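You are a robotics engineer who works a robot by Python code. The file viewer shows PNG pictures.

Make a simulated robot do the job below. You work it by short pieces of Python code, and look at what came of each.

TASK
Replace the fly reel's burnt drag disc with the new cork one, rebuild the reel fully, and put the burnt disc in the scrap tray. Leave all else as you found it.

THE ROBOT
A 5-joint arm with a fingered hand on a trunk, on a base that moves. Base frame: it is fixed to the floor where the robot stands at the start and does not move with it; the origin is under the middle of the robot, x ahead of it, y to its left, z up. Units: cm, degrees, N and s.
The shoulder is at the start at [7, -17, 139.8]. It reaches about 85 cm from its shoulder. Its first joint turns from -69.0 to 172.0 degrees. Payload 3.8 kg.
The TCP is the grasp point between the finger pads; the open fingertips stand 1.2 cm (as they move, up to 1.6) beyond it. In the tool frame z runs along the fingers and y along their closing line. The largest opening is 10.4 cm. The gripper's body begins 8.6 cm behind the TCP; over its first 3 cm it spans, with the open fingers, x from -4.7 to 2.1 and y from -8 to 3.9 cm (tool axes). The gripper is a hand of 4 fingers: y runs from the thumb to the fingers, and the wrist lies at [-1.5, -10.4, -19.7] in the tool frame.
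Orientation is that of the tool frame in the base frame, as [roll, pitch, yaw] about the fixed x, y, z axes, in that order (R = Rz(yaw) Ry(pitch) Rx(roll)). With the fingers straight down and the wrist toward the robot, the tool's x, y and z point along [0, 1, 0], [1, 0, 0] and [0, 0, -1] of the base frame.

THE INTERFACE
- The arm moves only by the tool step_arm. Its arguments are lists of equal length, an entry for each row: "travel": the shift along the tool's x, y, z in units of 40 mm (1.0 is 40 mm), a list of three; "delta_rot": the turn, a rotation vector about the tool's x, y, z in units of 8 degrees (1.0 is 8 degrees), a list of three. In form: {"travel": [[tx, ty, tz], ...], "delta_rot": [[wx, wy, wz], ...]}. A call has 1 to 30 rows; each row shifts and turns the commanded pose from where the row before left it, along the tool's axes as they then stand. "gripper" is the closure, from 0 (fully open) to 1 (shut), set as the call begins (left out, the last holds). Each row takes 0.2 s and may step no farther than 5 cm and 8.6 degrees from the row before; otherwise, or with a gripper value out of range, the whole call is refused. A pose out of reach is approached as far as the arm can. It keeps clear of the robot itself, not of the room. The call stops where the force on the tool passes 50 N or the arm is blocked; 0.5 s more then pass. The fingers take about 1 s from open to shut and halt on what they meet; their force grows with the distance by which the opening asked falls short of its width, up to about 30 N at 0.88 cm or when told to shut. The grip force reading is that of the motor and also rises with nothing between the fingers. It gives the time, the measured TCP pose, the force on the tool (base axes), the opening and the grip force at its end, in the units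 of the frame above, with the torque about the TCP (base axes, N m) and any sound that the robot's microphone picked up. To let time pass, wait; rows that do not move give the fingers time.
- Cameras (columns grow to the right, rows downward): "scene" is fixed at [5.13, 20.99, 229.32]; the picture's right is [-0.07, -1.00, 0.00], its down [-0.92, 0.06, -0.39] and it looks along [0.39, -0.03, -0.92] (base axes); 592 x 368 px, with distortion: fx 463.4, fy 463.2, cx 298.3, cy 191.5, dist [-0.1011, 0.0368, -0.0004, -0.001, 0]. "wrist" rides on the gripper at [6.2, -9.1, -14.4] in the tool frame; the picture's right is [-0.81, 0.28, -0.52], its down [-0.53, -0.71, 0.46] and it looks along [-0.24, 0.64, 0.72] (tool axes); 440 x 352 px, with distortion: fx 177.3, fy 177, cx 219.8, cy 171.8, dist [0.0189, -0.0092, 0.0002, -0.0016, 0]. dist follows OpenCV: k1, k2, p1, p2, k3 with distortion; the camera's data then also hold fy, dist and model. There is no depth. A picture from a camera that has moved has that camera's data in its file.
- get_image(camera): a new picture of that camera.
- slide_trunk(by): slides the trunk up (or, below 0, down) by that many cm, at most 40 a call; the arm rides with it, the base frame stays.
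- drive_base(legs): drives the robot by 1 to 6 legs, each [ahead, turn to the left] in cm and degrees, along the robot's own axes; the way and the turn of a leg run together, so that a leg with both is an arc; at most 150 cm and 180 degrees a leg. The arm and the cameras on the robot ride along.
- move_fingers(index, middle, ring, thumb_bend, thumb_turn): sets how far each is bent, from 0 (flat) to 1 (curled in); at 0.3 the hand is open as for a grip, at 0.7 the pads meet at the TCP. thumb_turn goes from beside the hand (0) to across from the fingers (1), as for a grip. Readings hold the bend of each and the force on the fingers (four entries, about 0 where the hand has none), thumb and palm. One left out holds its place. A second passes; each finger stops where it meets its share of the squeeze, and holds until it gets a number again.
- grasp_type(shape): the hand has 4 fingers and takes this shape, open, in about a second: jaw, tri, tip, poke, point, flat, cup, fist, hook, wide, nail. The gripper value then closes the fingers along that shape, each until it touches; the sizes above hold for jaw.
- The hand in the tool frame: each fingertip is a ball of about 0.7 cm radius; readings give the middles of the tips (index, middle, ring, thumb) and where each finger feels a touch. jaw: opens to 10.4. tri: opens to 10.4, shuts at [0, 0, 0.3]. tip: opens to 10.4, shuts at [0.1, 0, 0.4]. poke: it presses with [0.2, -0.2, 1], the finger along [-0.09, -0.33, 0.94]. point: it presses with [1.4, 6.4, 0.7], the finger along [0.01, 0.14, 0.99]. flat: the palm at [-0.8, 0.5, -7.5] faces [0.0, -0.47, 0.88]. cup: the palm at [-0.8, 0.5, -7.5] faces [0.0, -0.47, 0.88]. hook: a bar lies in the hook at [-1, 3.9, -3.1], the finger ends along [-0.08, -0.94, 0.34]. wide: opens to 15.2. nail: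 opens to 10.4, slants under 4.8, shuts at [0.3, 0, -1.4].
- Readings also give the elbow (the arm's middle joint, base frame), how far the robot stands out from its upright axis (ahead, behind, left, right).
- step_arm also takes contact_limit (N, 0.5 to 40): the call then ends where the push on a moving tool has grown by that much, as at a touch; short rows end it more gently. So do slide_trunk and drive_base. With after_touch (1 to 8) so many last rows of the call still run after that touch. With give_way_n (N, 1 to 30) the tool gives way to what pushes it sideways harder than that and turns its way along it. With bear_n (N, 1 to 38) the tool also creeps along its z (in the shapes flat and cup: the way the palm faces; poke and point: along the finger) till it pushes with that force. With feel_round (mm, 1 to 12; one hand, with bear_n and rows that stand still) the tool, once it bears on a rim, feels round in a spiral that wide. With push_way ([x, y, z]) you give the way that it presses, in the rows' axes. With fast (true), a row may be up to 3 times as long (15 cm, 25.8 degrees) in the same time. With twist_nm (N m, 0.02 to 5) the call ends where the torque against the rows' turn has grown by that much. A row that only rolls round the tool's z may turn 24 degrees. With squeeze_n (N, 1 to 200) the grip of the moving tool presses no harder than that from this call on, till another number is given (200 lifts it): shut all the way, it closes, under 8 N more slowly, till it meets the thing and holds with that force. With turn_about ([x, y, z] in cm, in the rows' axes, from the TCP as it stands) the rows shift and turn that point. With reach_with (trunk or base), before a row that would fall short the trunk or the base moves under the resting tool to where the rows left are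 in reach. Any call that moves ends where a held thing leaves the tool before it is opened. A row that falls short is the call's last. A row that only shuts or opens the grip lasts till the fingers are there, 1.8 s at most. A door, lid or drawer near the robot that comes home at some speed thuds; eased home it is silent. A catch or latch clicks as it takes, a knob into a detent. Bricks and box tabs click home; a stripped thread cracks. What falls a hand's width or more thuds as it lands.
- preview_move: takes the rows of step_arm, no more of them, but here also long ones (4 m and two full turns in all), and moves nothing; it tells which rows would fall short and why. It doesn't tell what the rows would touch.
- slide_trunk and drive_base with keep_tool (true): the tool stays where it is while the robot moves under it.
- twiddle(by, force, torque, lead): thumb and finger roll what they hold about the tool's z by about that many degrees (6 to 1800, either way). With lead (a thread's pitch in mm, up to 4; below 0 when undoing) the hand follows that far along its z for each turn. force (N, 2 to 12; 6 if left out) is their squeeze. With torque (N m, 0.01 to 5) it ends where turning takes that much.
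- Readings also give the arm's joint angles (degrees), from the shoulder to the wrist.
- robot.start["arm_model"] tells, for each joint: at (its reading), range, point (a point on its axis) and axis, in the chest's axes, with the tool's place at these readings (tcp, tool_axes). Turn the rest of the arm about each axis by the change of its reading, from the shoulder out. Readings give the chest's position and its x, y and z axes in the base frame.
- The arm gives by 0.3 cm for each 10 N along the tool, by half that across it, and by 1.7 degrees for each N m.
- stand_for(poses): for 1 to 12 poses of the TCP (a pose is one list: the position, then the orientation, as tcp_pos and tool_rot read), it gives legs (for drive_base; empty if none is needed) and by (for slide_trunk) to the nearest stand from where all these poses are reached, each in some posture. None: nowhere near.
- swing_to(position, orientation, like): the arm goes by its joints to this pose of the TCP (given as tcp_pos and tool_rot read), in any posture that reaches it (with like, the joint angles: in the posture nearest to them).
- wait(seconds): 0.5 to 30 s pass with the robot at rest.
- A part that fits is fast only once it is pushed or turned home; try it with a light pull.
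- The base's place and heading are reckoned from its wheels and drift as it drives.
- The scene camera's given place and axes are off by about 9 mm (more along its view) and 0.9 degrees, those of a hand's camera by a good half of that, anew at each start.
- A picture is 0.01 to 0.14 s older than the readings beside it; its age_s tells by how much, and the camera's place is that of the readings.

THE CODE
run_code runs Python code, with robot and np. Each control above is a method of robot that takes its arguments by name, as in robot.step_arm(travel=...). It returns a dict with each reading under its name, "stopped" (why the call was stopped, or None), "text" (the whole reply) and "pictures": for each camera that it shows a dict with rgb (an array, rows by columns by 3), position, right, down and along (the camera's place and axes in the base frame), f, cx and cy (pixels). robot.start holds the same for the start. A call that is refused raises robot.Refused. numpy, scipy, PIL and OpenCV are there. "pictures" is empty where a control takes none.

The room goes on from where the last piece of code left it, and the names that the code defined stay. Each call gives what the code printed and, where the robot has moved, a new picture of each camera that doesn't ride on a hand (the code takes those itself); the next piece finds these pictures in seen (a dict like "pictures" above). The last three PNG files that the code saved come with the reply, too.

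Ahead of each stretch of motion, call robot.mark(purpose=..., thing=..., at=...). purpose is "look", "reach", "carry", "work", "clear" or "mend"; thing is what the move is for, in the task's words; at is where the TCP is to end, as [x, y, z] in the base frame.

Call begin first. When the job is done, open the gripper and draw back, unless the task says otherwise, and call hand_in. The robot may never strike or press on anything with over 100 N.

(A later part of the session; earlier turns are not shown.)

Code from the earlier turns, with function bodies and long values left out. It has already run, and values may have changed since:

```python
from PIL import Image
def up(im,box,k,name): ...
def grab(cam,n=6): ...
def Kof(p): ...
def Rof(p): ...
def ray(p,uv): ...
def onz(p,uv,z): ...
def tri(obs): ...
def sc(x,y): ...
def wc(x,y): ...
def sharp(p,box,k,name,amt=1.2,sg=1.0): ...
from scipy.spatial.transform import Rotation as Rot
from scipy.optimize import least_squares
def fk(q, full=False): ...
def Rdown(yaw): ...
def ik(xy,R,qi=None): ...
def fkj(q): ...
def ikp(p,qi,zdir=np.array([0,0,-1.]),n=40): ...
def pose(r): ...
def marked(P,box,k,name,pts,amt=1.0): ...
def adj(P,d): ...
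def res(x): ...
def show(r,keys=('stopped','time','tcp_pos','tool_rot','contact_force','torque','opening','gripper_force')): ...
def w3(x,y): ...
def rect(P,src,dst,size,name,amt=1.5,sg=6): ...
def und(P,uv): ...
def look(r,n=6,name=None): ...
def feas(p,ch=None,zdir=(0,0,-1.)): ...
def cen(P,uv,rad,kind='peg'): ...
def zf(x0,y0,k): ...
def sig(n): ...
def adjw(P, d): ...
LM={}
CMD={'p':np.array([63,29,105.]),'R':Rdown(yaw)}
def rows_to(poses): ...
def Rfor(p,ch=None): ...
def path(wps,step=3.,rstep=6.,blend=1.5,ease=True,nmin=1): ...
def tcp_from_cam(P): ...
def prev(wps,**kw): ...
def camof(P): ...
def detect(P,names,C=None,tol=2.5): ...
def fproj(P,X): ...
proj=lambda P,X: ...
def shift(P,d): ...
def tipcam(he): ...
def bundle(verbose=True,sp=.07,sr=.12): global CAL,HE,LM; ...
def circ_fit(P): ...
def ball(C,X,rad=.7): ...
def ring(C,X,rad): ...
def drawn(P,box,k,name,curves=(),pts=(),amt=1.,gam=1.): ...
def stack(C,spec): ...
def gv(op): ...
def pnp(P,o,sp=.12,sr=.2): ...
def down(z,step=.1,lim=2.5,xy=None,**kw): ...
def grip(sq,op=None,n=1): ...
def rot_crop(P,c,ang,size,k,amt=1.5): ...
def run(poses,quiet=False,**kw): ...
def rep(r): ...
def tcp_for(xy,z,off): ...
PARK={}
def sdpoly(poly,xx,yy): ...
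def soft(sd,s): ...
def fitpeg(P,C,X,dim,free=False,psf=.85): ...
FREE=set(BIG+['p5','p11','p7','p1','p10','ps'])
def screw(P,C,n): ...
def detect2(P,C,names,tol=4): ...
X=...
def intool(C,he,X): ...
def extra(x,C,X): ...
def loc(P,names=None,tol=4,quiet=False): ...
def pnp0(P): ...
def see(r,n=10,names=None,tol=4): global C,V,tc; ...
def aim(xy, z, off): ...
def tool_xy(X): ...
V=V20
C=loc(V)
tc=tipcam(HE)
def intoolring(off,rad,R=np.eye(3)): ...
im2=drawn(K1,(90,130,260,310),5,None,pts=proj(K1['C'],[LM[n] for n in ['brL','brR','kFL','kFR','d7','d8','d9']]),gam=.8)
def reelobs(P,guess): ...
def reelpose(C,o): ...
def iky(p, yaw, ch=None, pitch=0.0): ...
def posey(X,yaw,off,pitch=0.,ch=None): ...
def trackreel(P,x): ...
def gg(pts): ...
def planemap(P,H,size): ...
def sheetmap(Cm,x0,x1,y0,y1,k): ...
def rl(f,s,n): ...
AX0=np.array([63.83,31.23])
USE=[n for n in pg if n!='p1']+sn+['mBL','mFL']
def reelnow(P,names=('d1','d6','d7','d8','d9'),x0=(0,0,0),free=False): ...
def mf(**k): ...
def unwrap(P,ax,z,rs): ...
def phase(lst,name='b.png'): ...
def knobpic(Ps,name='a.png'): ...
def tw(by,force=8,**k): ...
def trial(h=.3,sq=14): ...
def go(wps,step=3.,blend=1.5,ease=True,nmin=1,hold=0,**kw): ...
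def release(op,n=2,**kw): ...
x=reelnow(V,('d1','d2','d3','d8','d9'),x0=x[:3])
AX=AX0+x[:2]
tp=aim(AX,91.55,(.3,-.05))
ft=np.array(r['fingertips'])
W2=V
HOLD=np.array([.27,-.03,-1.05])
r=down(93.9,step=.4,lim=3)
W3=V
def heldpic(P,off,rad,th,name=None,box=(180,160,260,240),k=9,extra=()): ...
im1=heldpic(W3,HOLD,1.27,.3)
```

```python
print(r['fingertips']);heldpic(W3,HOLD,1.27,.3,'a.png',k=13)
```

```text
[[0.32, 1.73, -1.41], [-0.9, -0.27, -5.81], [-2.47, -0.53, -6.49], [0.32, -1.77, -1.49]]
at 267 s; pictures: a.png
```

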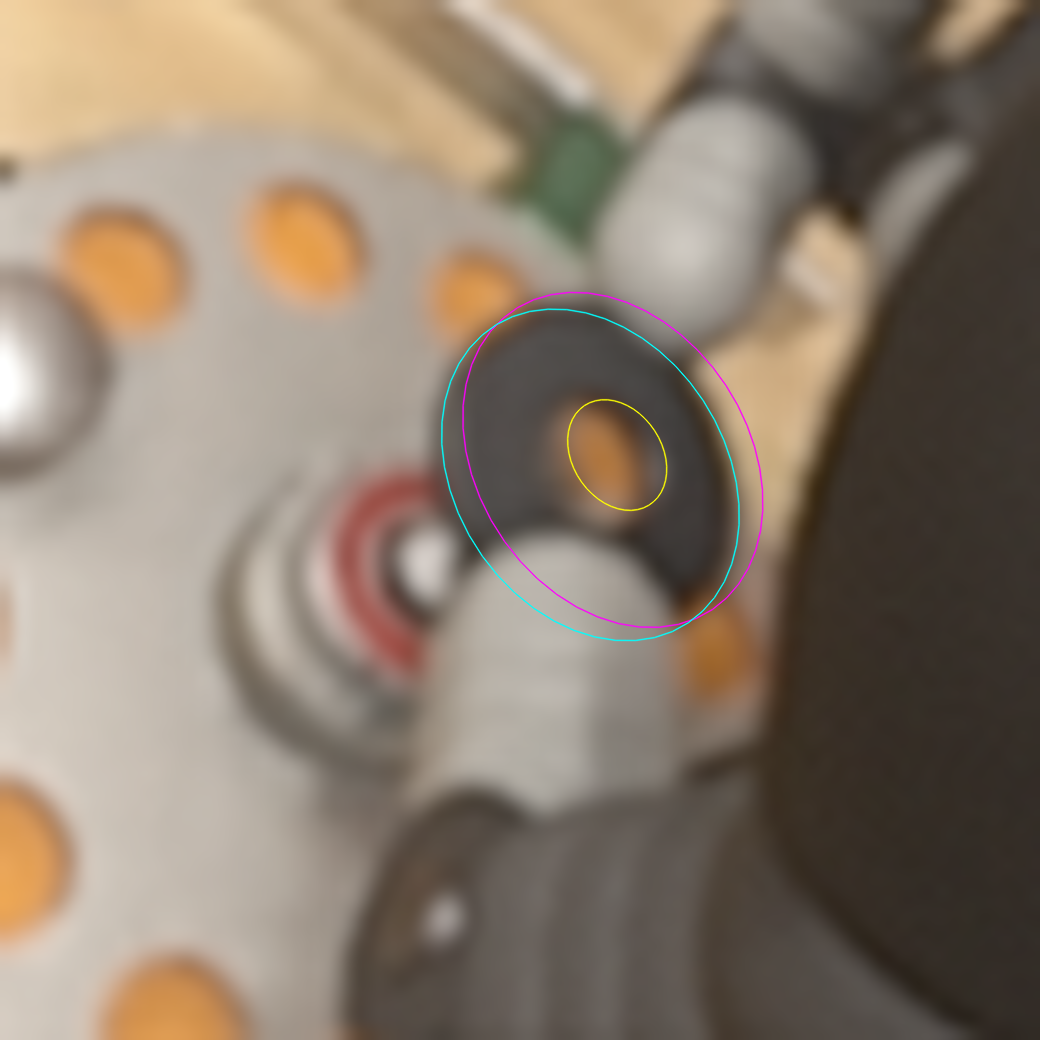

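```python
from scipy.ndimage import map_coordinates
def discmodel(x,rad,th,ang,camP):
    # x: underside centre (3) + tilt about x,y (deg), in the frame of camP; upz is that frame's up
    up=np.array([0,0,-1.]) if camP is tc else np.array([0,0,1.])
    Rt=Rot.from_rotvec(np.radians([x[3],x[4],0])).as_matrix();n=Rt@up;d=np.c_[np.cos(ang),np.sin(ang),0*ang]@Rt.T
    mid=x[:3]+n*th/2;P=mid+rad*d;facing=((camP['position']-P)*d).sum(1)
    return P+np.outer(np.where(facing>0,-1,1),n)*th/2,d
def fitdisc(P,camP,x0,rad,th,prior=(.3,.3,.1,6,6),mask=None,chan=None,rng=3.5,free_r=False,sign=0,show=None):
    f=P['rgbf'];g=f if chan is None else (f@np.array(chan))[...,None]
    ang=np.radians(np.arange(0,360,4.));x=np.r_[x0,np.zeros(5-len(x0))].astype(float);xp=x.copy();rr=rad
    for it,rg in enumerate((rng,2.,1.3)):
        Q,d=discmodel(x,rr,th,ang,camP);uv=proj(camP,Q);t=proj(camP,Q+.01*np.cross([0,0,1],d))-uv;nn=np.c_[t[:,1],-t[:,0]];nn/=np.linalg.norm(nn,axis=1)[:,None]
        nn*=np.sign(((proj(camP,Q+.01*d)-uv)*nn).sum(1))[:,None]
        s=np.arange(-rg-.5,rg+.51,.125);S_=uv[:,None]+s[None,:,None]*nn[:,None]
        prof=np.stack([map_coordinates(g[...,c],[S_[...,1],S_[...,0]],order=3,mode='nearest') for c in range(g.shape[2])],-1)
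        df=prof[:,8:]-prof[:,:-8];gr=np.linalg.norm(df,axis=-1) if not sign else sign*df[...,0];k=gr.argmax(1);pk=gr.max(1);sm=s[4:-4][k]
        ok=(k>0)&(k<gr.shape[1]-1)&(pk>max(5,.25*np.median(pk)))
        if mask is not None:ok&=mask(uv)
        E=uv+sm[:,None]*nn
        def res(y):
            u=proj(camP,discmodel(y[:5],y[5],th,ang,camP)[0]);return np.r_[((u-E)*nn).sum(1)[ok]/.5,(y[:5]-xp)/np.array(prior),(y[5]-rad)/(.3 if free_r else .004)]
        o=least_squares(res,np.r_[x,rr],loss='cauchy',f_scale=1.);x,rr=o.x[:5],o.x[5]
    e=o.fun[:ok.sum()]*.5
    fitdisc.E=E[ok];fitdisc.curve=proj(camP,discmodel(x,rr,th,np.linspace(0,6.283,90),camP)[0]);fitdisc.r=rr
    print('   disc',x[:3].round(2),'tilt',x[3:].round(1),'r %.2f'%rr,'n',ok.sum(),'med %.2f'%np.median(np.abs(e)))
    return x
def notthumb(ft,m=9.5):
    a=proj(tc,ft[3])[0];b=proj(tc,ft[0])[0]
    def f(uv):
        d=uv-a;return (np.hypot(*d.T)>m+2)&~((np.abs(d[:,0])<m+1)&(d[:,1]>0))&(np.hypot(*(uv-b).T)>7.5)&(uv[:,0]<238)
    return f
m=notthumb(np.array(W2['r']['fingertips']))
xa=fitdisc(W2,tc,[.27,-.03,-1.1],1.27,.3,prior=(.02,.02,.3,.5,.5),mask=m,free_r=True);ia=drawn(W2,(200,170,250,220),14,None,[fitdisc.curve],fitdisc.E,gam=.7)
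xb=fitdisc(W3,tc,xa[:3],fitdisc.r,.3,mask=notthumb(np.array(W3['r']['fingertips'])));ib=drawn(W3,(200,170,250,220),14,None,[fitdisc.curve],fitdisc.E,gam=.7)
Image.fromarray(np.hstack([ia,ib])).save('a.png')
```

```text
disc [ 0.24 -0.04 -0.82] tilt [-0.2 -0. ] r 1.31 n 59 med 0.26
   disc [ 0.25 -0.01 -0.76] tilt [-4.6  8.3] r 1.31 n 52 med 0.07
at 267 s; pictures: a.png
```

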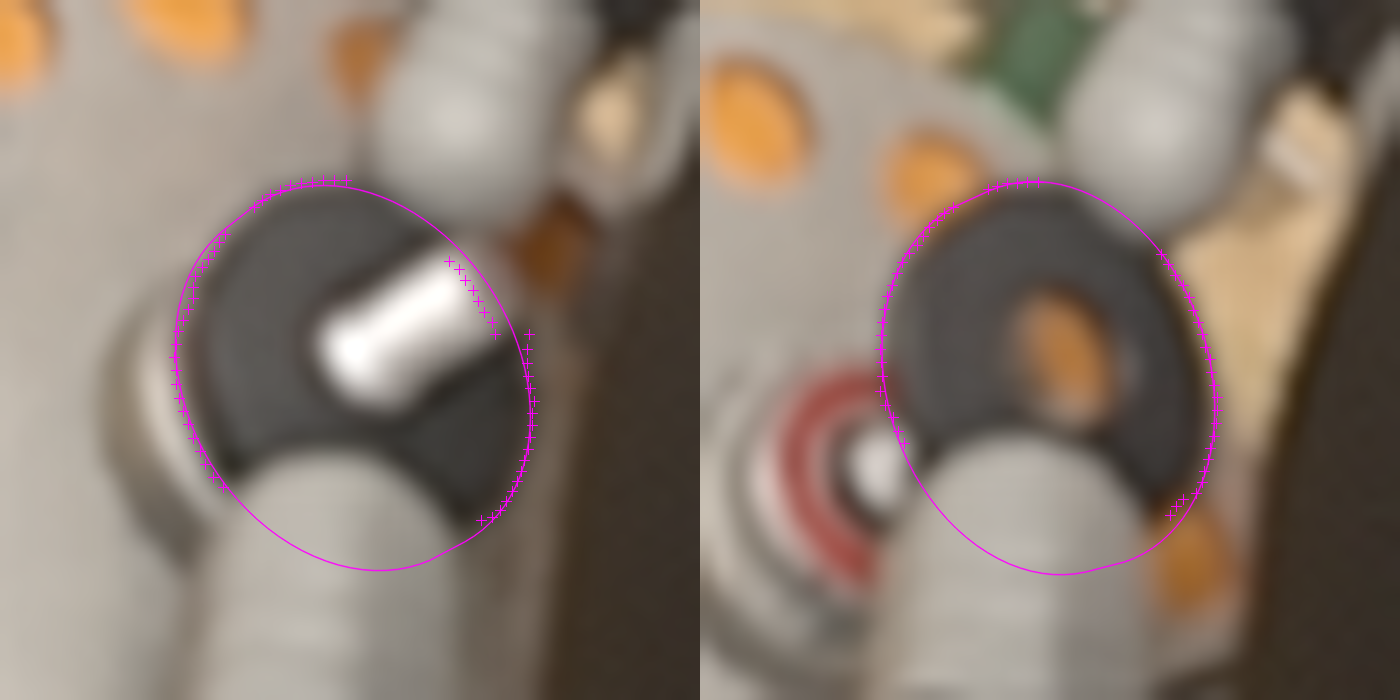

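```python
HOLD=xb[:3].copy()
X=LM['p0'];tp=tcp_for(X[:2],X[2]+HOLD[2]+1.3,HOLD[:2])+[.1,-.1,0]
r=go([CMD['p']+[0,0,1.6],np.r_[tp[:2],92],tp],step=2.8)
see(r,n=12,tol=6,names=[n for n in USE if n!='p0']);W4=V;print('pin in tool',tool_xy(X))
xb=fitdisc(V,tc,xb,1.31,.3,mask=notthumb(np.array(r['fingertips'])))
drawn(V,(180,160,260,240),12,'a.png',[fitdisc.curve,ring(C,X,.71),ring(C,X+[0,0,.45],.3)],fitdisc.E,gam=.7);marked(V,(0,0,440,352),3,'b.png',list(V['o'].values()))
```

```text
t 270.2 stop  | tcp [81.16 10.18 88.37] [180.0, -0.1, 74.8] cmd [81.29  9.9  88.38] 74.6 | F [0.6, 0.0, -1.0] | open 1.96 gf 6.4 ff [5.1, 0.0, 0.0, 0.1, 10.5, 0.1] ch 144.72
    {'touch': [[0.26, 1.18, -1.2], None, None, [0.46, -1.32, -1.01]]}
   pnp ['p3', 'p4', 'p5', 'ps', 'mBL'] rms 0.13 tcp [81.06 10.17 88.39] act-cmd [-0.23  0.26  0.01] rot [-179.82, -0.12, 74.69]
pin in tool [0.13 0.16 0.56]
   disc [ 0.2   0.09 -0.7 ] tilt [-6.8  8.2] r 1.31 n 52 med 0.09
at 270 s; pictures: scene, a.png, b.png
```

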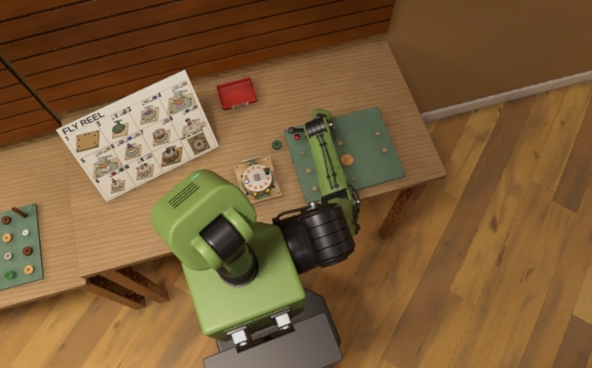

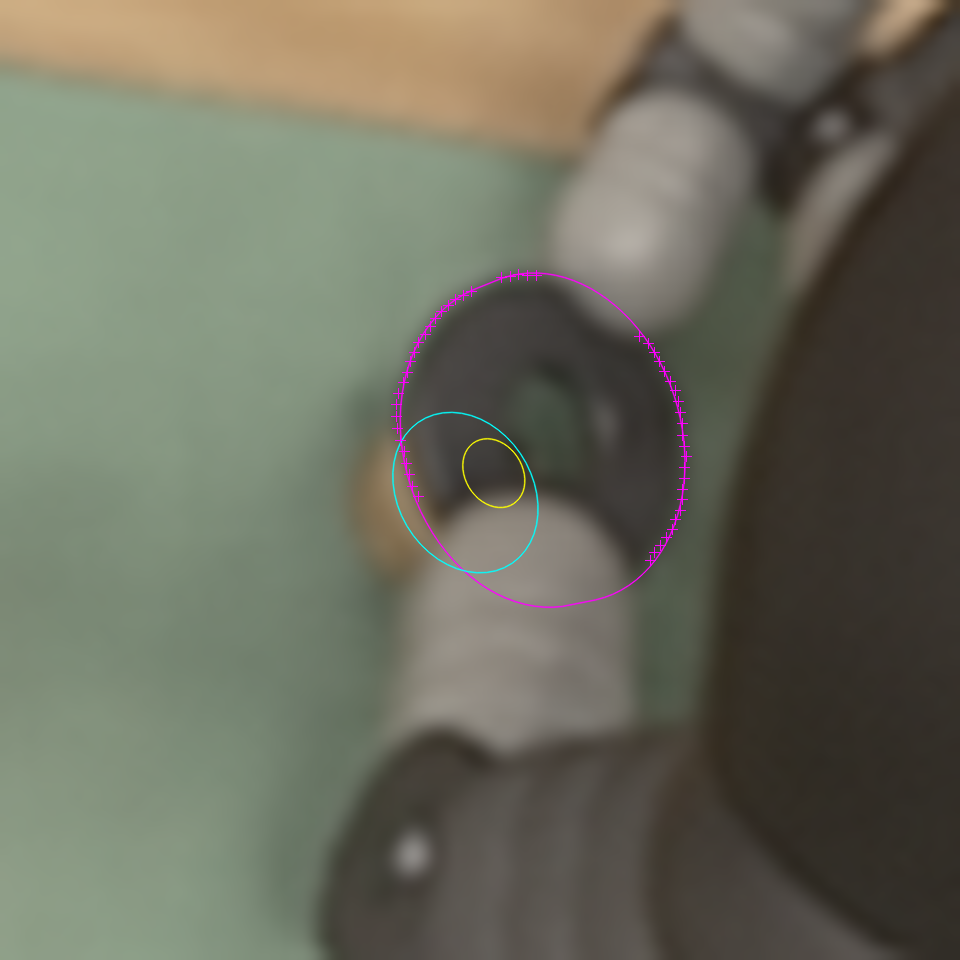

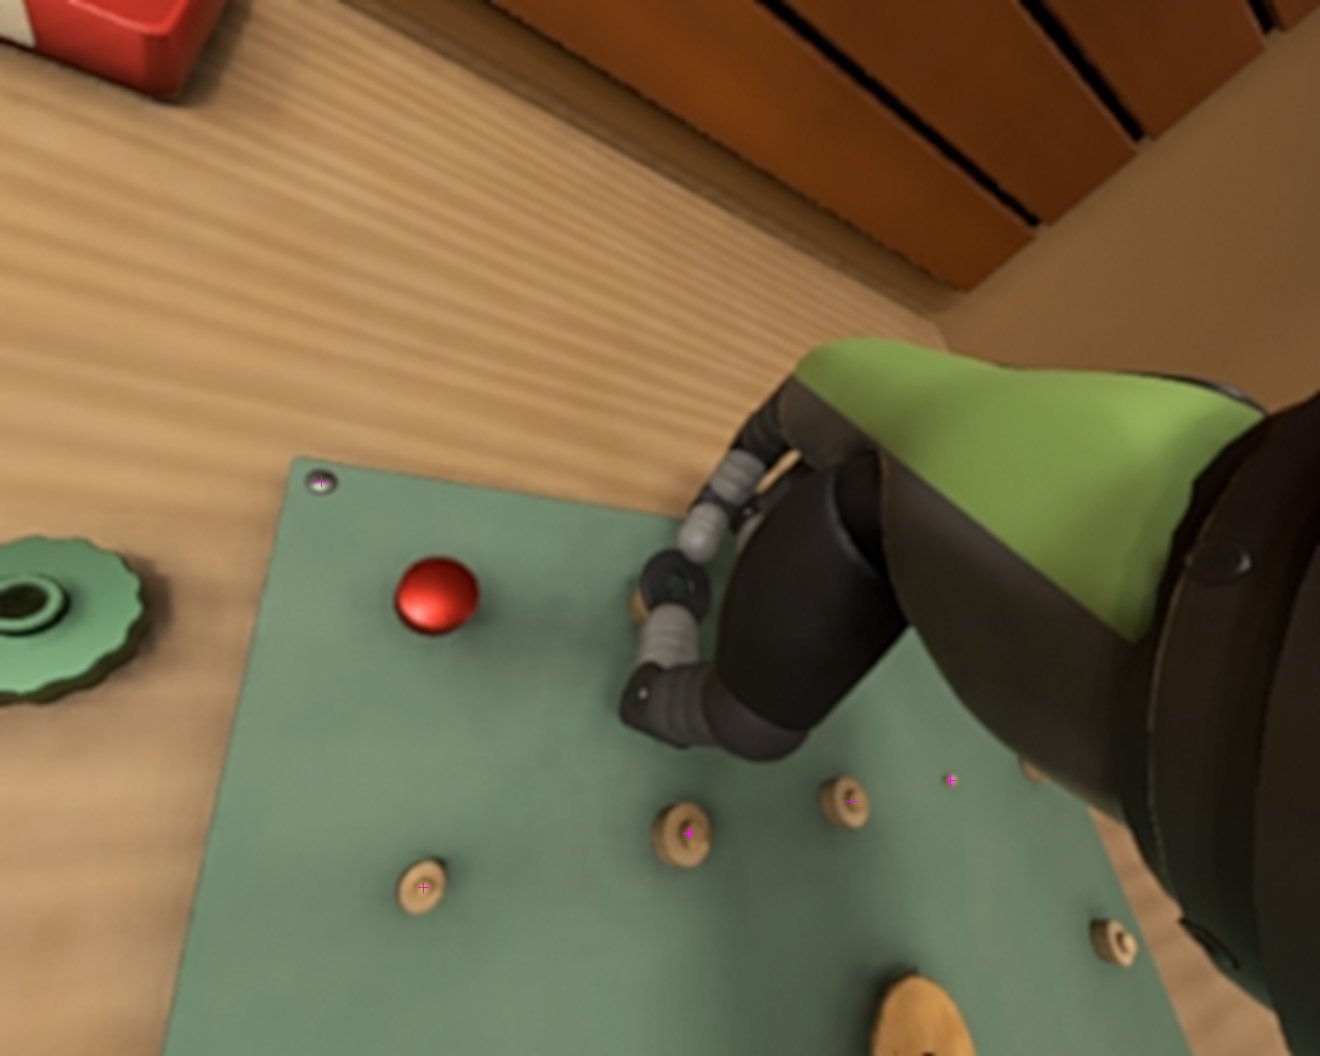

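```python
HOLD=np.array([.22,.05,-.73])
tp=aim(X[:2],X[2]+HOLD[2],HOLD[:2]);print(tp,CMD['p'])
r=go([tp+[0,0,.75]],step=.6,quiet=True)
r=down(tp[2]-.25,step=.12,lim=2.5)
see(r,n=10,tol=6,names=[n for n in USE if n!='p0']);print('pin in tool',tool_xy(X))
xb=fitdisc(V,tc,xb,1.31,.3,mask=notthumb(np.array(r['fingertips'])))
drawn(V,(180,160,260,240),12,'a.png',[fitdisc.curve,ring(C,X,.71),ring(C,X+[0,0,.45],.3)],gam=.7)
```

```text
[81.38381652  9.7892984  87.08807097] [81.29493689  9.90441983 88.37569891]
t 272.8 stop  | tcp [81.43 10.1  86.85] [180.0, -0.2, 75.3] cmd [81.38  9.79 86.84] 75.3 | F [0.2, -0.4, 2.7] | open 1.97 gf 5.5 ff [6.2, 0.0, 0.1, 0.0, 9.8, 0.0] ch 144.72
    {'touch': [[0.17, 1.24, -1.22], None, None, [0.43, -1.32, -1.01]]}
   pnp ['p3', 'p4', 'p5', 'ps', 'mBL'] rms 0.19 tcp [81.23  9.97 86.98] act-cmd [-0.16  0.18  0.15] rot [-179.98, -0.29, 75.2]
pin in tool [ 0.29 -0.05 -0.85]
   disc [ 0.2   0.12 -0.69] tilt [-10.2   8.2] r 1.31 n 46 med 0.12
at 273 s; pictures: scene, a.png
```

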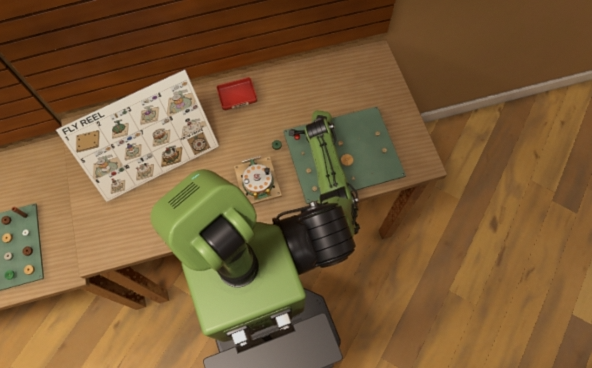

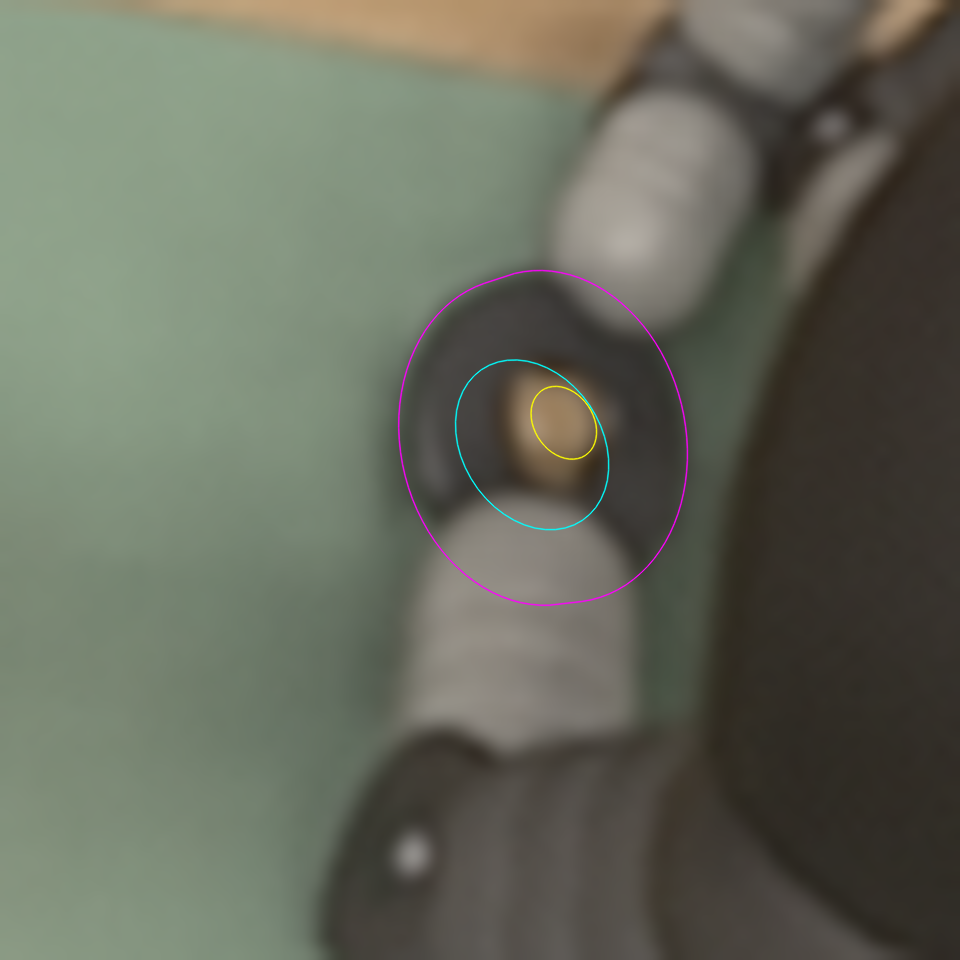

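```python
def leave(name,op,names=None):
    PARK[name]={'p':CMD['p'].copy()};robot.mark(purpose='clear',thing='fly reel '+name,at=list(CMD['p']+[0,0,2]))
    r=release(op,n=3);see(r,n=8,tol=6,names=names);PARK[name]['V']=V;return r
FREE.discard('p0')
r=leave('washer',3.6);sharp(V,(180,160,260,240),8,'b.png')
tp=tcp_for(AX,95.0,np.array([.3,-.03]))+[.12,-.1,0]
robot.mark(purpose='reach',thing='fly reel bearing',at=[tp[0],tp[1],91.1])
r=go([CMD['p']+[0,0,3.5],np.r_[tp[:2]+[4,-4],97],tp],step=3,blend=2.5,gripper=gv(3.6))
see(r,n=20);B1=V;x=reelnow(V,('d1','d2','d8','d9'),x0=x[:3]);AX=AX0+x[:2]
drawn(V,(180,180,240,240),18,'a.png',[ring(C,np.r_[AX,91.7],1.2),ring(C,np.r_[AX,92.4],.95),ring(C,np.r_[AX,94.1],.36),ring(C,np.r_[AX,91.7],.95)],gam=.9)
```

```text
pnp ['p3', 'p5', 'ps', 'mBL'] rms 0.18 tcp [81.15  9.96 86.9 ] act-cmd [-0.24  0.17  0.06] rot [-179.88, -0.27, 75.18]
t 277.7 stop  | tcp [63.96 30.93 95.04] [-179.9, -0.1, 111.8] cmd [64.1  30.73 95.  ] 111.5 | F [-0.2, -0.7, -1.2] | open 3.62 gf 0.0 ff [0.1, 0.0, 0.0, 0.1, 0.0, 0.0] ch 144.72
   pnp ['p3', 'p4', 'p5', 'p8', 'p9', 'ps', 'sBL', 'sFL', 'sFR'] rms 0.06 tcp [63.97 30.88 95.08] act-cmd [-0.13  0.15  0.08] rot [-179.99, -0.14, 111.84]
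   spool axis [63.77 31.15] turn 7.5 dz 0.00 res 0.63
at 278 s; pictures: scene, b.png, a.png
```

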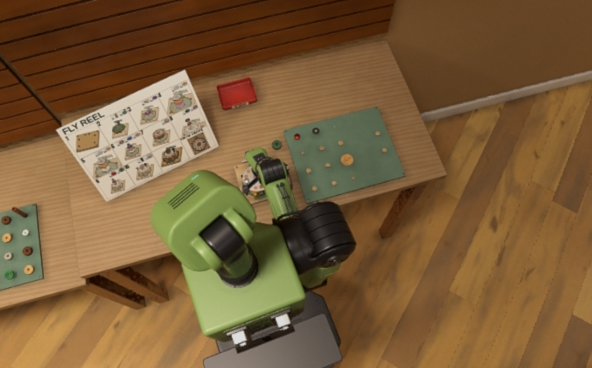

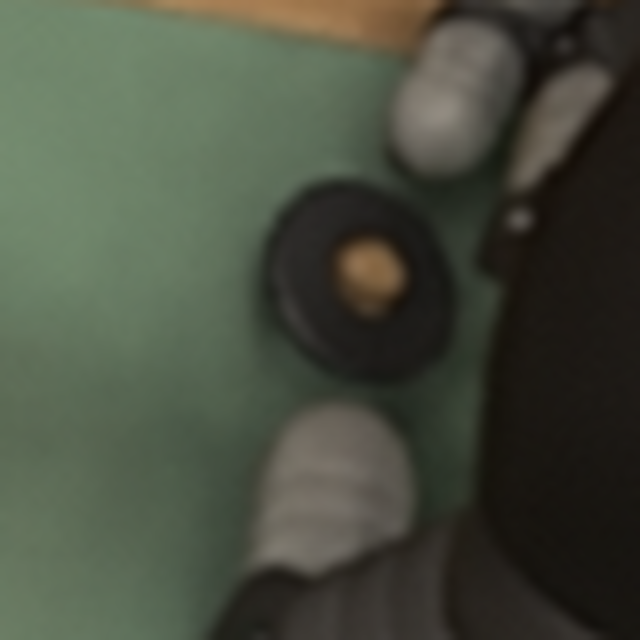

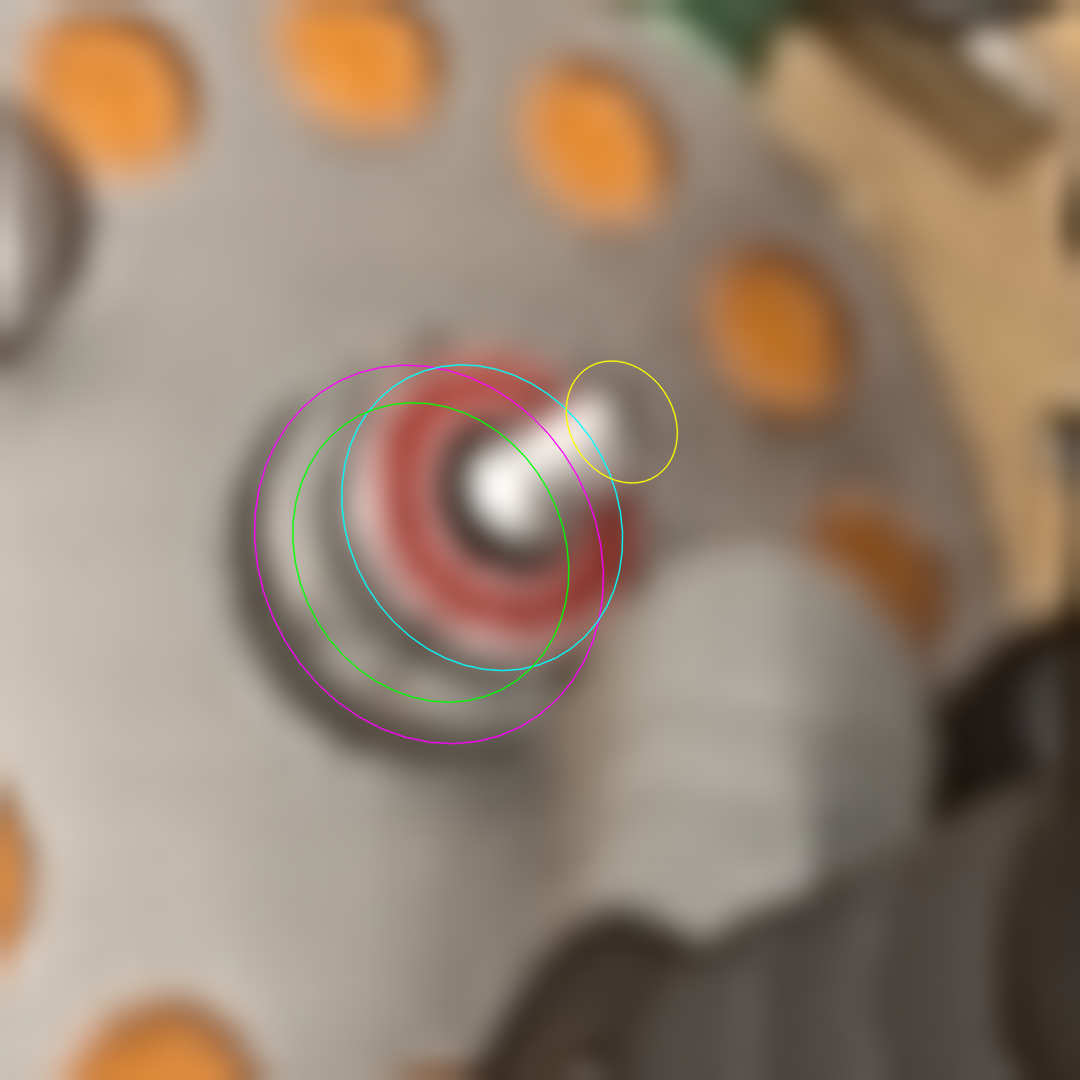

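```python
AX=np.array([63.82,31.11])
tp=aim(AX,91.33,(.33,-.03))
r=go([np.r_[tp[:2],93],tp],step=1.,gripper=gv(3.0),blend=.3,quiet=True)
r=grip(6,n=2)
see(r);print('axis',tool_xy(np.r_[AX,92.6]));ft=np.array(r['fingertips']);B2=V
drawn(V,(180,160,260,240),13,'a.png',[ball(tc,ft[i]) for i in(0,3)]+[ring(C,np.r_[AX,92.6],.97),ring(C,np.r_[AX,91.87],1.26)],gam=.8)
```

```text
t 280.6 stop  | tcp [63.92 30.79 91.46] [-179.8, -0.1, 111.2] cmd [64.1  30.67 91.25] 111.1 | F [1.7, 0.0, 0.9] | open 1.88 gf 3.1 ff [0.8, 0.0, 0.1, 0.0, 0.0, 0.1] ch 144.72
    {'mean force': [0.09, -0.16, 0.19], 'touch': [[0.41, 1.24, -0.75], None, None, None]}
   tips [[0.21, 1.68, -1.37], [-0.77, -0.41, -4.93], [-2.46, -0.75, -5.73], [0.23, -1.44, -1.6]]
   pnp ['p3', 'p4', 'p5', 'p8', 'p9', 'ps', 'sBL', 'sFL', 'sFR'] rms 0.06 tcp [63.89 30.73 91.45] act-cmd [-0.2   0.06  0.2 ] rot [-179.84, -0.18, 111.23]
axis [ 0.38  0.07 -1.15]
at 281 s; pictures: scene, a.png
```

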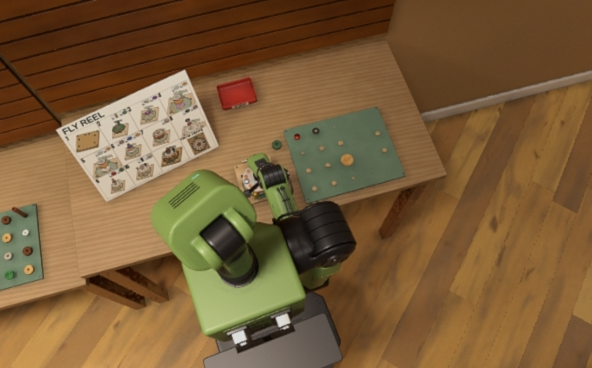

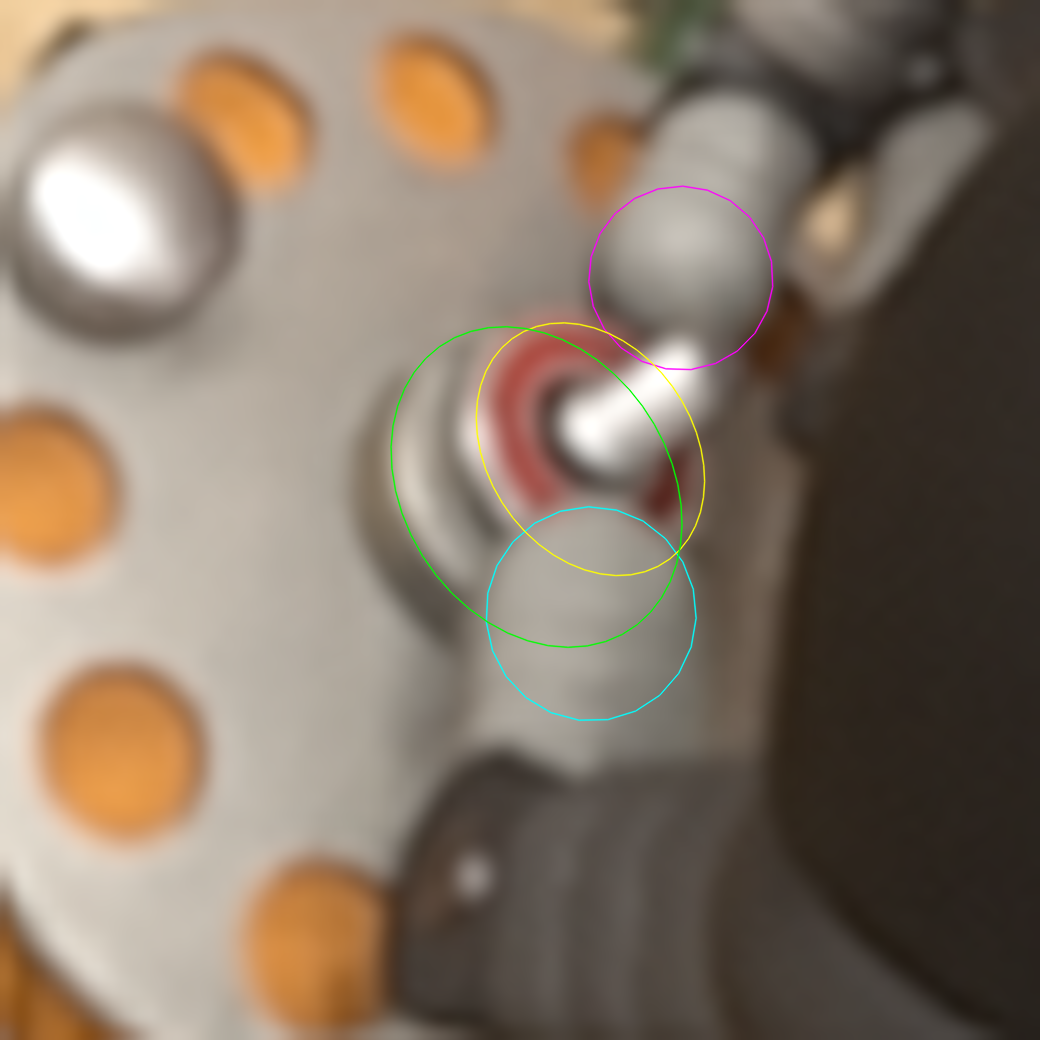

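```python
r=run([(CMD['p'],CMD['R'])]*2);print(r['fingertips'])
see(r);print('axis',tool_xy(np.r_[AX,92.6]));ft=np.array(r['fingertips']);B2=V
drawn(V,(180,160,260,240),13,'a.png',[ball(tc,ft[i]) for i in(0,3)]+[ring(C,np.r_[AX,92.6],1.1),ring(C,np.r_[AX,91.87],1.26)],gam=.8)
```

```text
t 281.2 stop  | tcp [63.89 30.79 91.47] [-179.8, -0.1, 111.2] cmd [64.1  30.67 91.25] 111.1 | F [-0.3, 0.8, 0.3] | open 1.78 gf 3.0 ff [0.7, 0.0, 0.0, 0.0, 0.7, 0.1] ch 144.72
    {'mean force': [0.75, 0.11, 0.73], 'touch': [[0.24, 1.09, -1.19], None, None, [0.5, -0.95, -0.94]]}
[[0.29, 1.62, -1.38], [-0.81, -0.47, -5.32], [-2.45, -0.62, -6.15], [0.28, -1.48, -1.55]]
   pnp ['p3', 'p4', 'p5', 'p8', 'p9', 'ps', 'sBL', 'sFL', 'sFR'] rms 0.07 tcp [63.92 30.74 91.47] act-cmd [-0.17  0.08  0.22] rot [-179.82, -0.21, 111.23]
axis [ 0.38  0.03 -1.12]
at 281 s; pictures: scene, a.png
```

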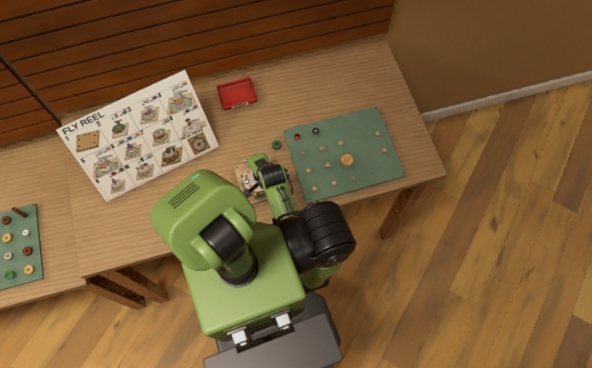

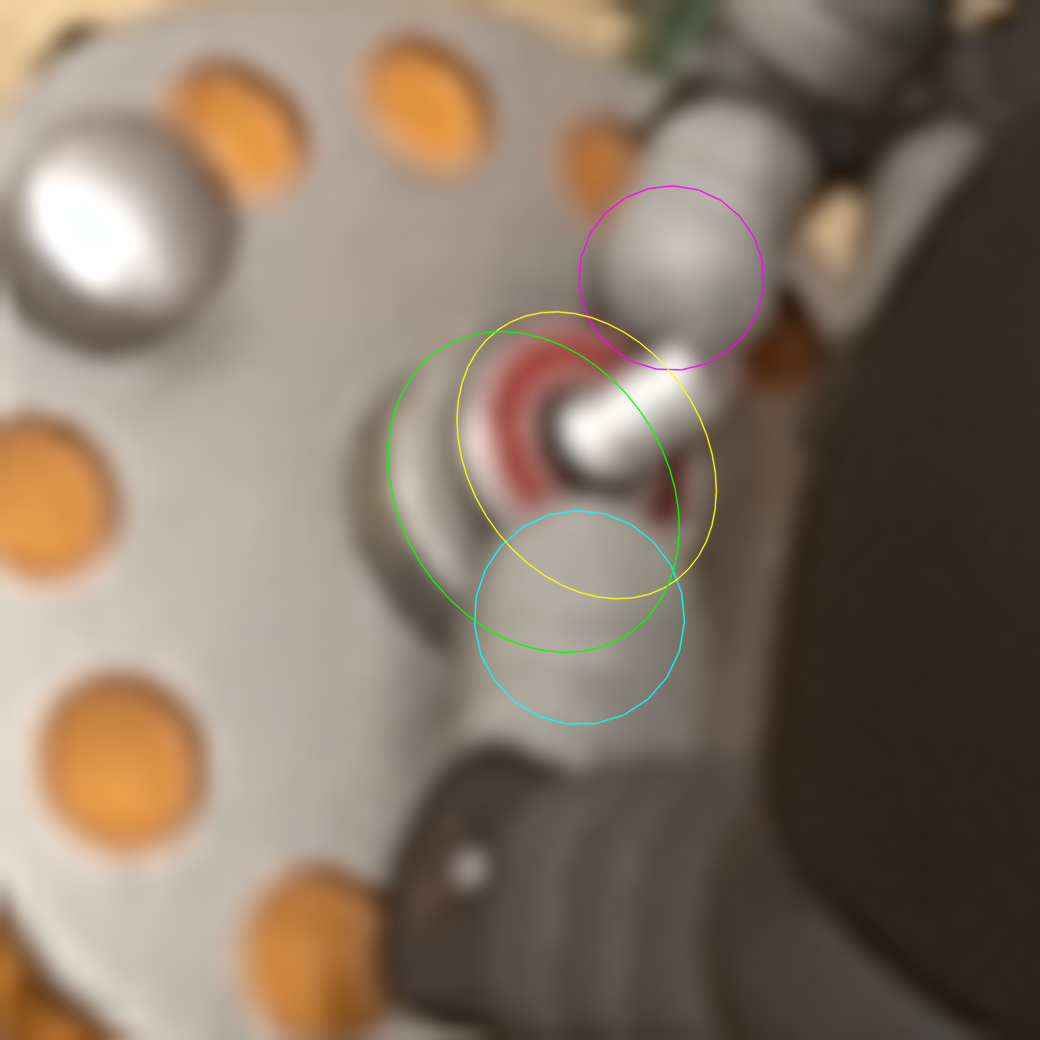

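```python
r=grip(9,n=2)
X=LM['p4'];robot.mark(purpose='carry',thing='fly reel bearing',at=[X[0],X[1],87.3])
r=down(CMD['p'][2]+2.8,step=.35,lim=3);print(r['fingertips'])
see(r);B3=V
drawn(V,(180,160,260,240),13,'a.png',[intoolring([.38,.03,-1.2],1.1),intoolring([.38,.03,-1.2],.78),intoolring([.38,.03,-.5],1.1),ring(C,np.r_[AX,91.9],1.26)],gam=.8)
```

```text
t 281.9 stop  | tcp [63.89 30.79 91.45] [-179.8, -0.1, 111.2] cmd [64.1  30.67 91.25] 111.1 | F [0.4, 1.1, 0.6] | open 1.71 gf 3.7 ff [2.2, 0.0, 0.1, 0.0, 2.0, 0.0] ch 144.72
    {'mean force': [-0.17, 0.19, 0.81], 'touch': [[0.22, 1.13, -0.99], None, None, [0.6, -0.89, -0.94]]}
   tips [[0.29, 1.62, -1.38], [-0.97, -0.42, -5.56], [-2.62, -0.6, -6.24], [0.16, -1.51, -1.58]]
t 284.2 stop  | tcp [63.96 30.79 94.15] [-179.7, -0.1, 111.3] cmd [64.1  30.67 94.05] 111.3 | F [0.2, -0.6, 0.3] | open 1.56 gf 4.4 ff [2.7, 0.0, 0.0, 0.0, 2.7, 0.0] ch 144.72
    {'touch': [[0.17, 1.0, -0.88], None, None, [0.27, -0.86, -0.92]]}
[[0.32, 1.53, -1.43], [-0.97, -0.42, -5.56], [-2.54, -0.5, -6.29], [0.2, -1.4, -1.52]]
   pnp ['p3', 'p4', 'p5', 'p8', 'p9', 'ps', 'sBL', 'sFL', 'sFR'] rms 0.06 tcp [63.91 30.73 94.23] act-cmd [-0.19  0.06  0.17] rot [-179.91, -0.33, 111.33]
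at 284 s; pictures: scene, a.png
```

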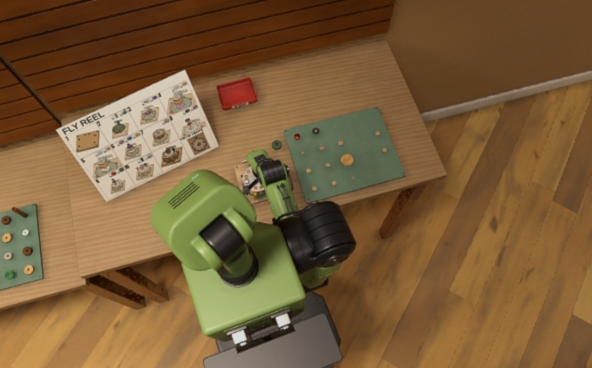

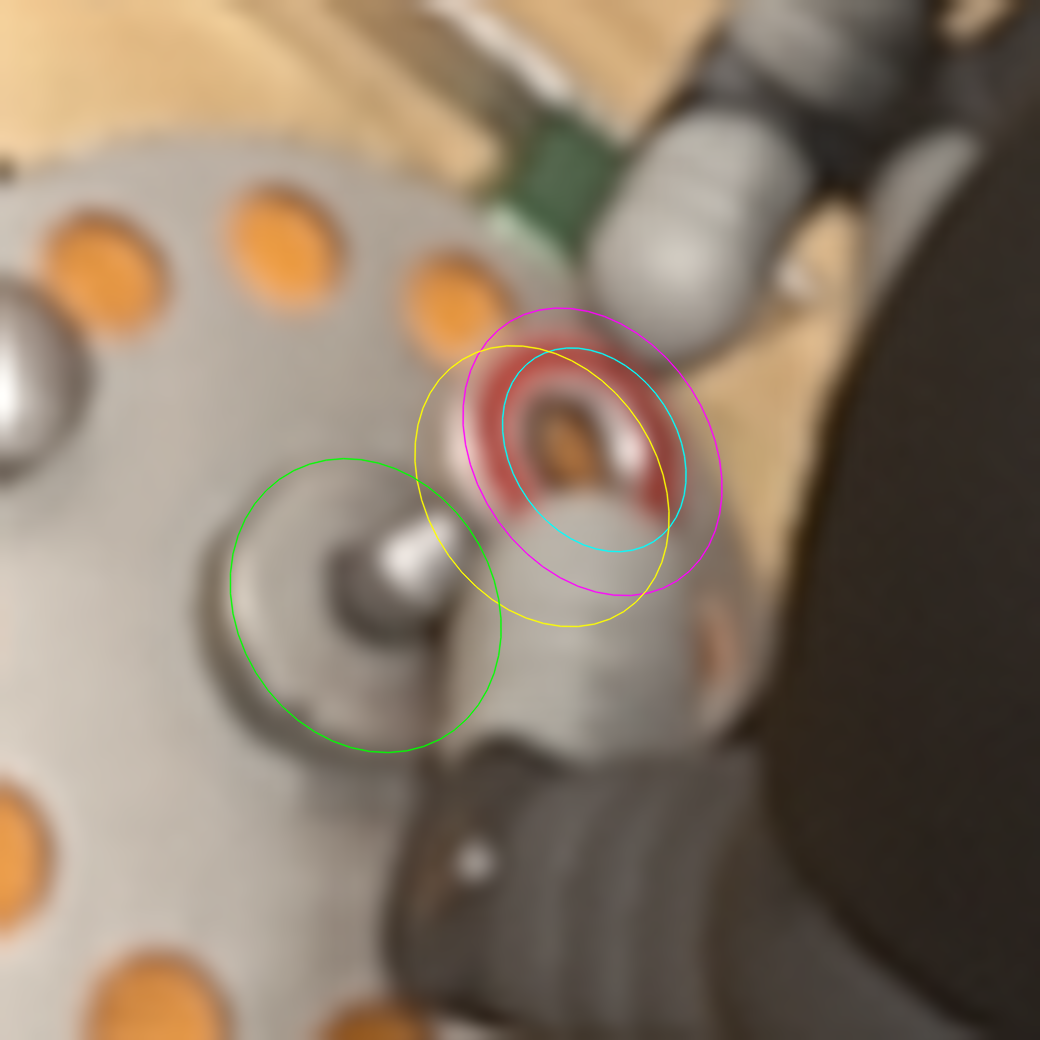

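```python
RED=[1,-.5,-.5]
def fitred(P,camP,x0,prior=(.3,.3,.08,3,3),mask=None): return fitdisc(P,camP,x0,REDR,0.,prior=prior,mask=mask,chan=RED,sign=-1,rng=2.5)
m=notthumb(np.array(B2['r']['fingertips']),8)
xa=fitdisc(B2,tc,[.38,.03,-1.2],.85,0.,prior=(.03,.03,.3,.3,.3),mask=m,chan=RED,sign=-1,rng=2.5,free_r=True);REDR=fitdisc.r
xb=fitred(B3,tc,xa[:3]+[0,0,.1],mask=notthumb(np.array(B3['r']['fingertips']),8))
HOLD=xb[:3]+[0,0,.7];BIAS=np.array([-.17,.15,.05])
tp=tcp_for(X[:2],X[2]+HOLD[2]+1.3,HOLD[:2])-BIAS
r=go([CMD['p']+[0,0,1.4],np.r_[tp[:2],92],tp],step=2.3)
see(r,n=12,tol=6,names=[n for n in USE if n!='p4']);print('pin in tool',tool_xy(X))
xb=fitred(V,tc,xb[:3],mask=notthumb(np.array(r['fingertips']),8))
drawn(V,(180,160,260,240),12,'a.png',[fitdisc.curve,ring(C,X,.71),ring(C,X+[0,0,.45],.3)],fitdisc.E,gam=.7)
```

```text
disc [ 0.41  0.04 -1.2 ] tilt [-0.  0.] r 0.88 n 40 med 0.06
   disc [ 0.44  0.03 -1.09] tilt [-4.8  1.8] r 0.88 n 54 med 0.06
t 288.0 stop  | tcp [74.47  8.35 88.45] [-179.6, -0.1, 72.4] cmd [74.66  8.25 88.69] 72.4 | F [0.4, 0.1, -0.3] | open 1.56 gf 4.0 ff [2.4, 0.1, 0.0, 0.0, 2.5, 0.0] ch 144.72
    {'touch': [[0.2, 1.04, -0.91], None, None, [0.13, -0.98, -1.02]]}
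   pnp ['p5', 'p8', 'p10', 'mBL'] rms 0.07 tcp [74.38  8.29 88.52] act-cmd [-0.28  0.05 -0.17] rot [-179.93, -0.18, 72.49]
pin in tool [0.57 0.1  0.7 ]
   disc [ 0.48  0.06 -1.09] tilt [-1.6 -3.1] r 0.88 n 57 med 0.05
at 288 s; pictures: scene, a.png
```

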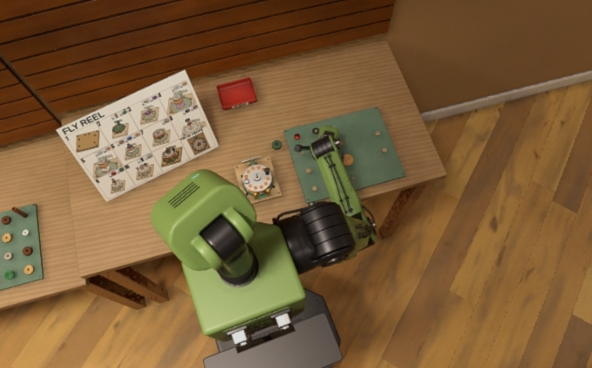

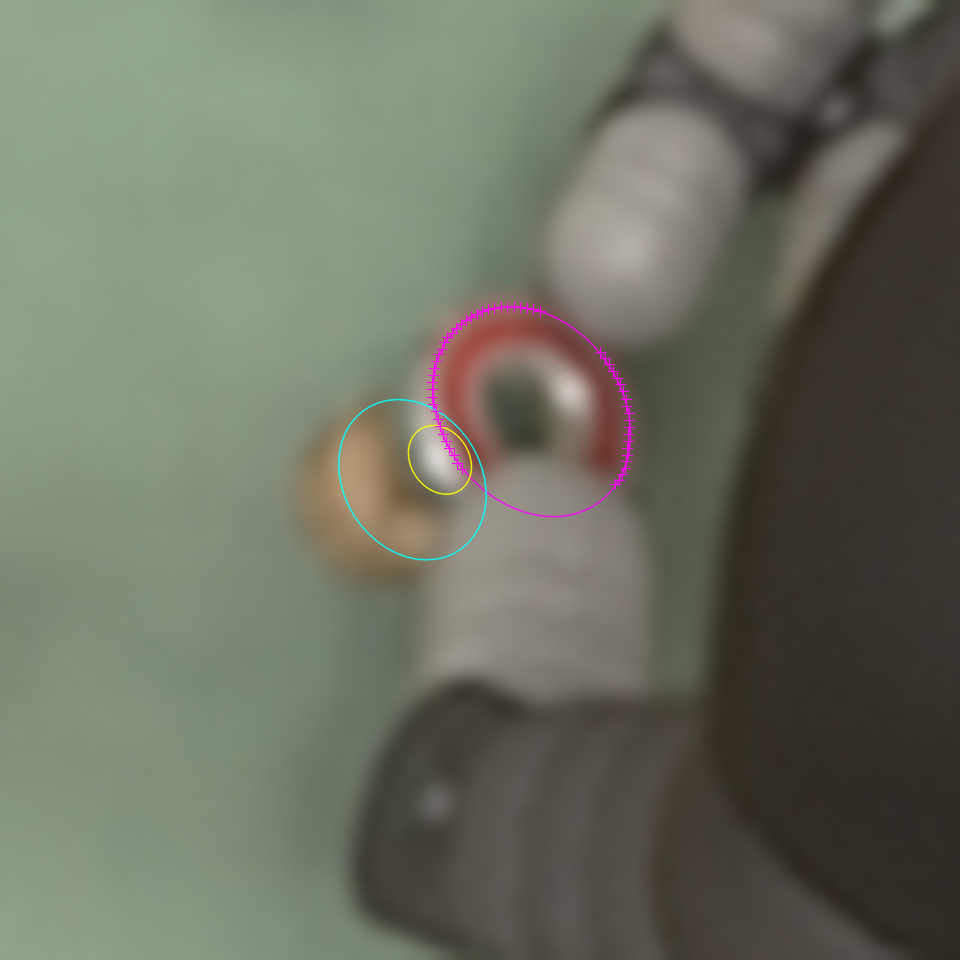

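```python
HOLD=np.array([.47,.05,-.39])
tp=aim(X[:2],X[2]+HOLD[2],HOLD[:2]);print(tp,CMD['p'])
r=go([tp+[0,0,.7]],step=.6,quiet=True)
r=down(tp[2]-.2,step=.12,lim=2)
see(r,n=10,tol=6,names=[n for n in USE if n!='p4']);print('pin in tool',tool_xy(X))
xb=fitred(V,tc,xb[:3],prior=(.3,.3,.3,3,3),mask=notthumb(np.array(r['fingertips']),8))
drawn(V,(180,160,260,240),12,'a.png',[fitdisc.curve,ring(C,X,.71),ring(C,X+[0,0,.45],.3),ring(C,X+[0,0,.7],.88)],gam=.7)
```

```text
[74.7404474   8.32811597 87.6045842 ] [74.65951274  8.24938704 88.68914669]
t 290.3 stop  | tcp [74.72  8.56 87.52] [-179.8, 0.0, 73.4] cmd [74.74  8.33 87.4 ] 73.5 | F [0.0, -0.8, 0.8] | open 1.56 gf 3.8 ff [2.9, 0.0, 0.0, 0.0, 2.7, 0.1] ch 144.72
    {'touch': [[0.16, 1.1, -0.9], None, None, [0.05, -0.81, -0.89]]}
   pnp ['p5', 'p8', 'p10', 'mBL'] rms 0.12 tcp [74.6   8.57 87.62] act-cmd [-0.14  0.24  0.21] rot [-179.99, -0.13, 73.49]
pin in tool [ 0.25 -0.02 -0.21]
   disc [ 0.58 -0.   -1.1 ] tilt [ -1.8 -12.8] r 0.88 n 61 med 0.05
at 290 s; pictures: scene, a.png
```

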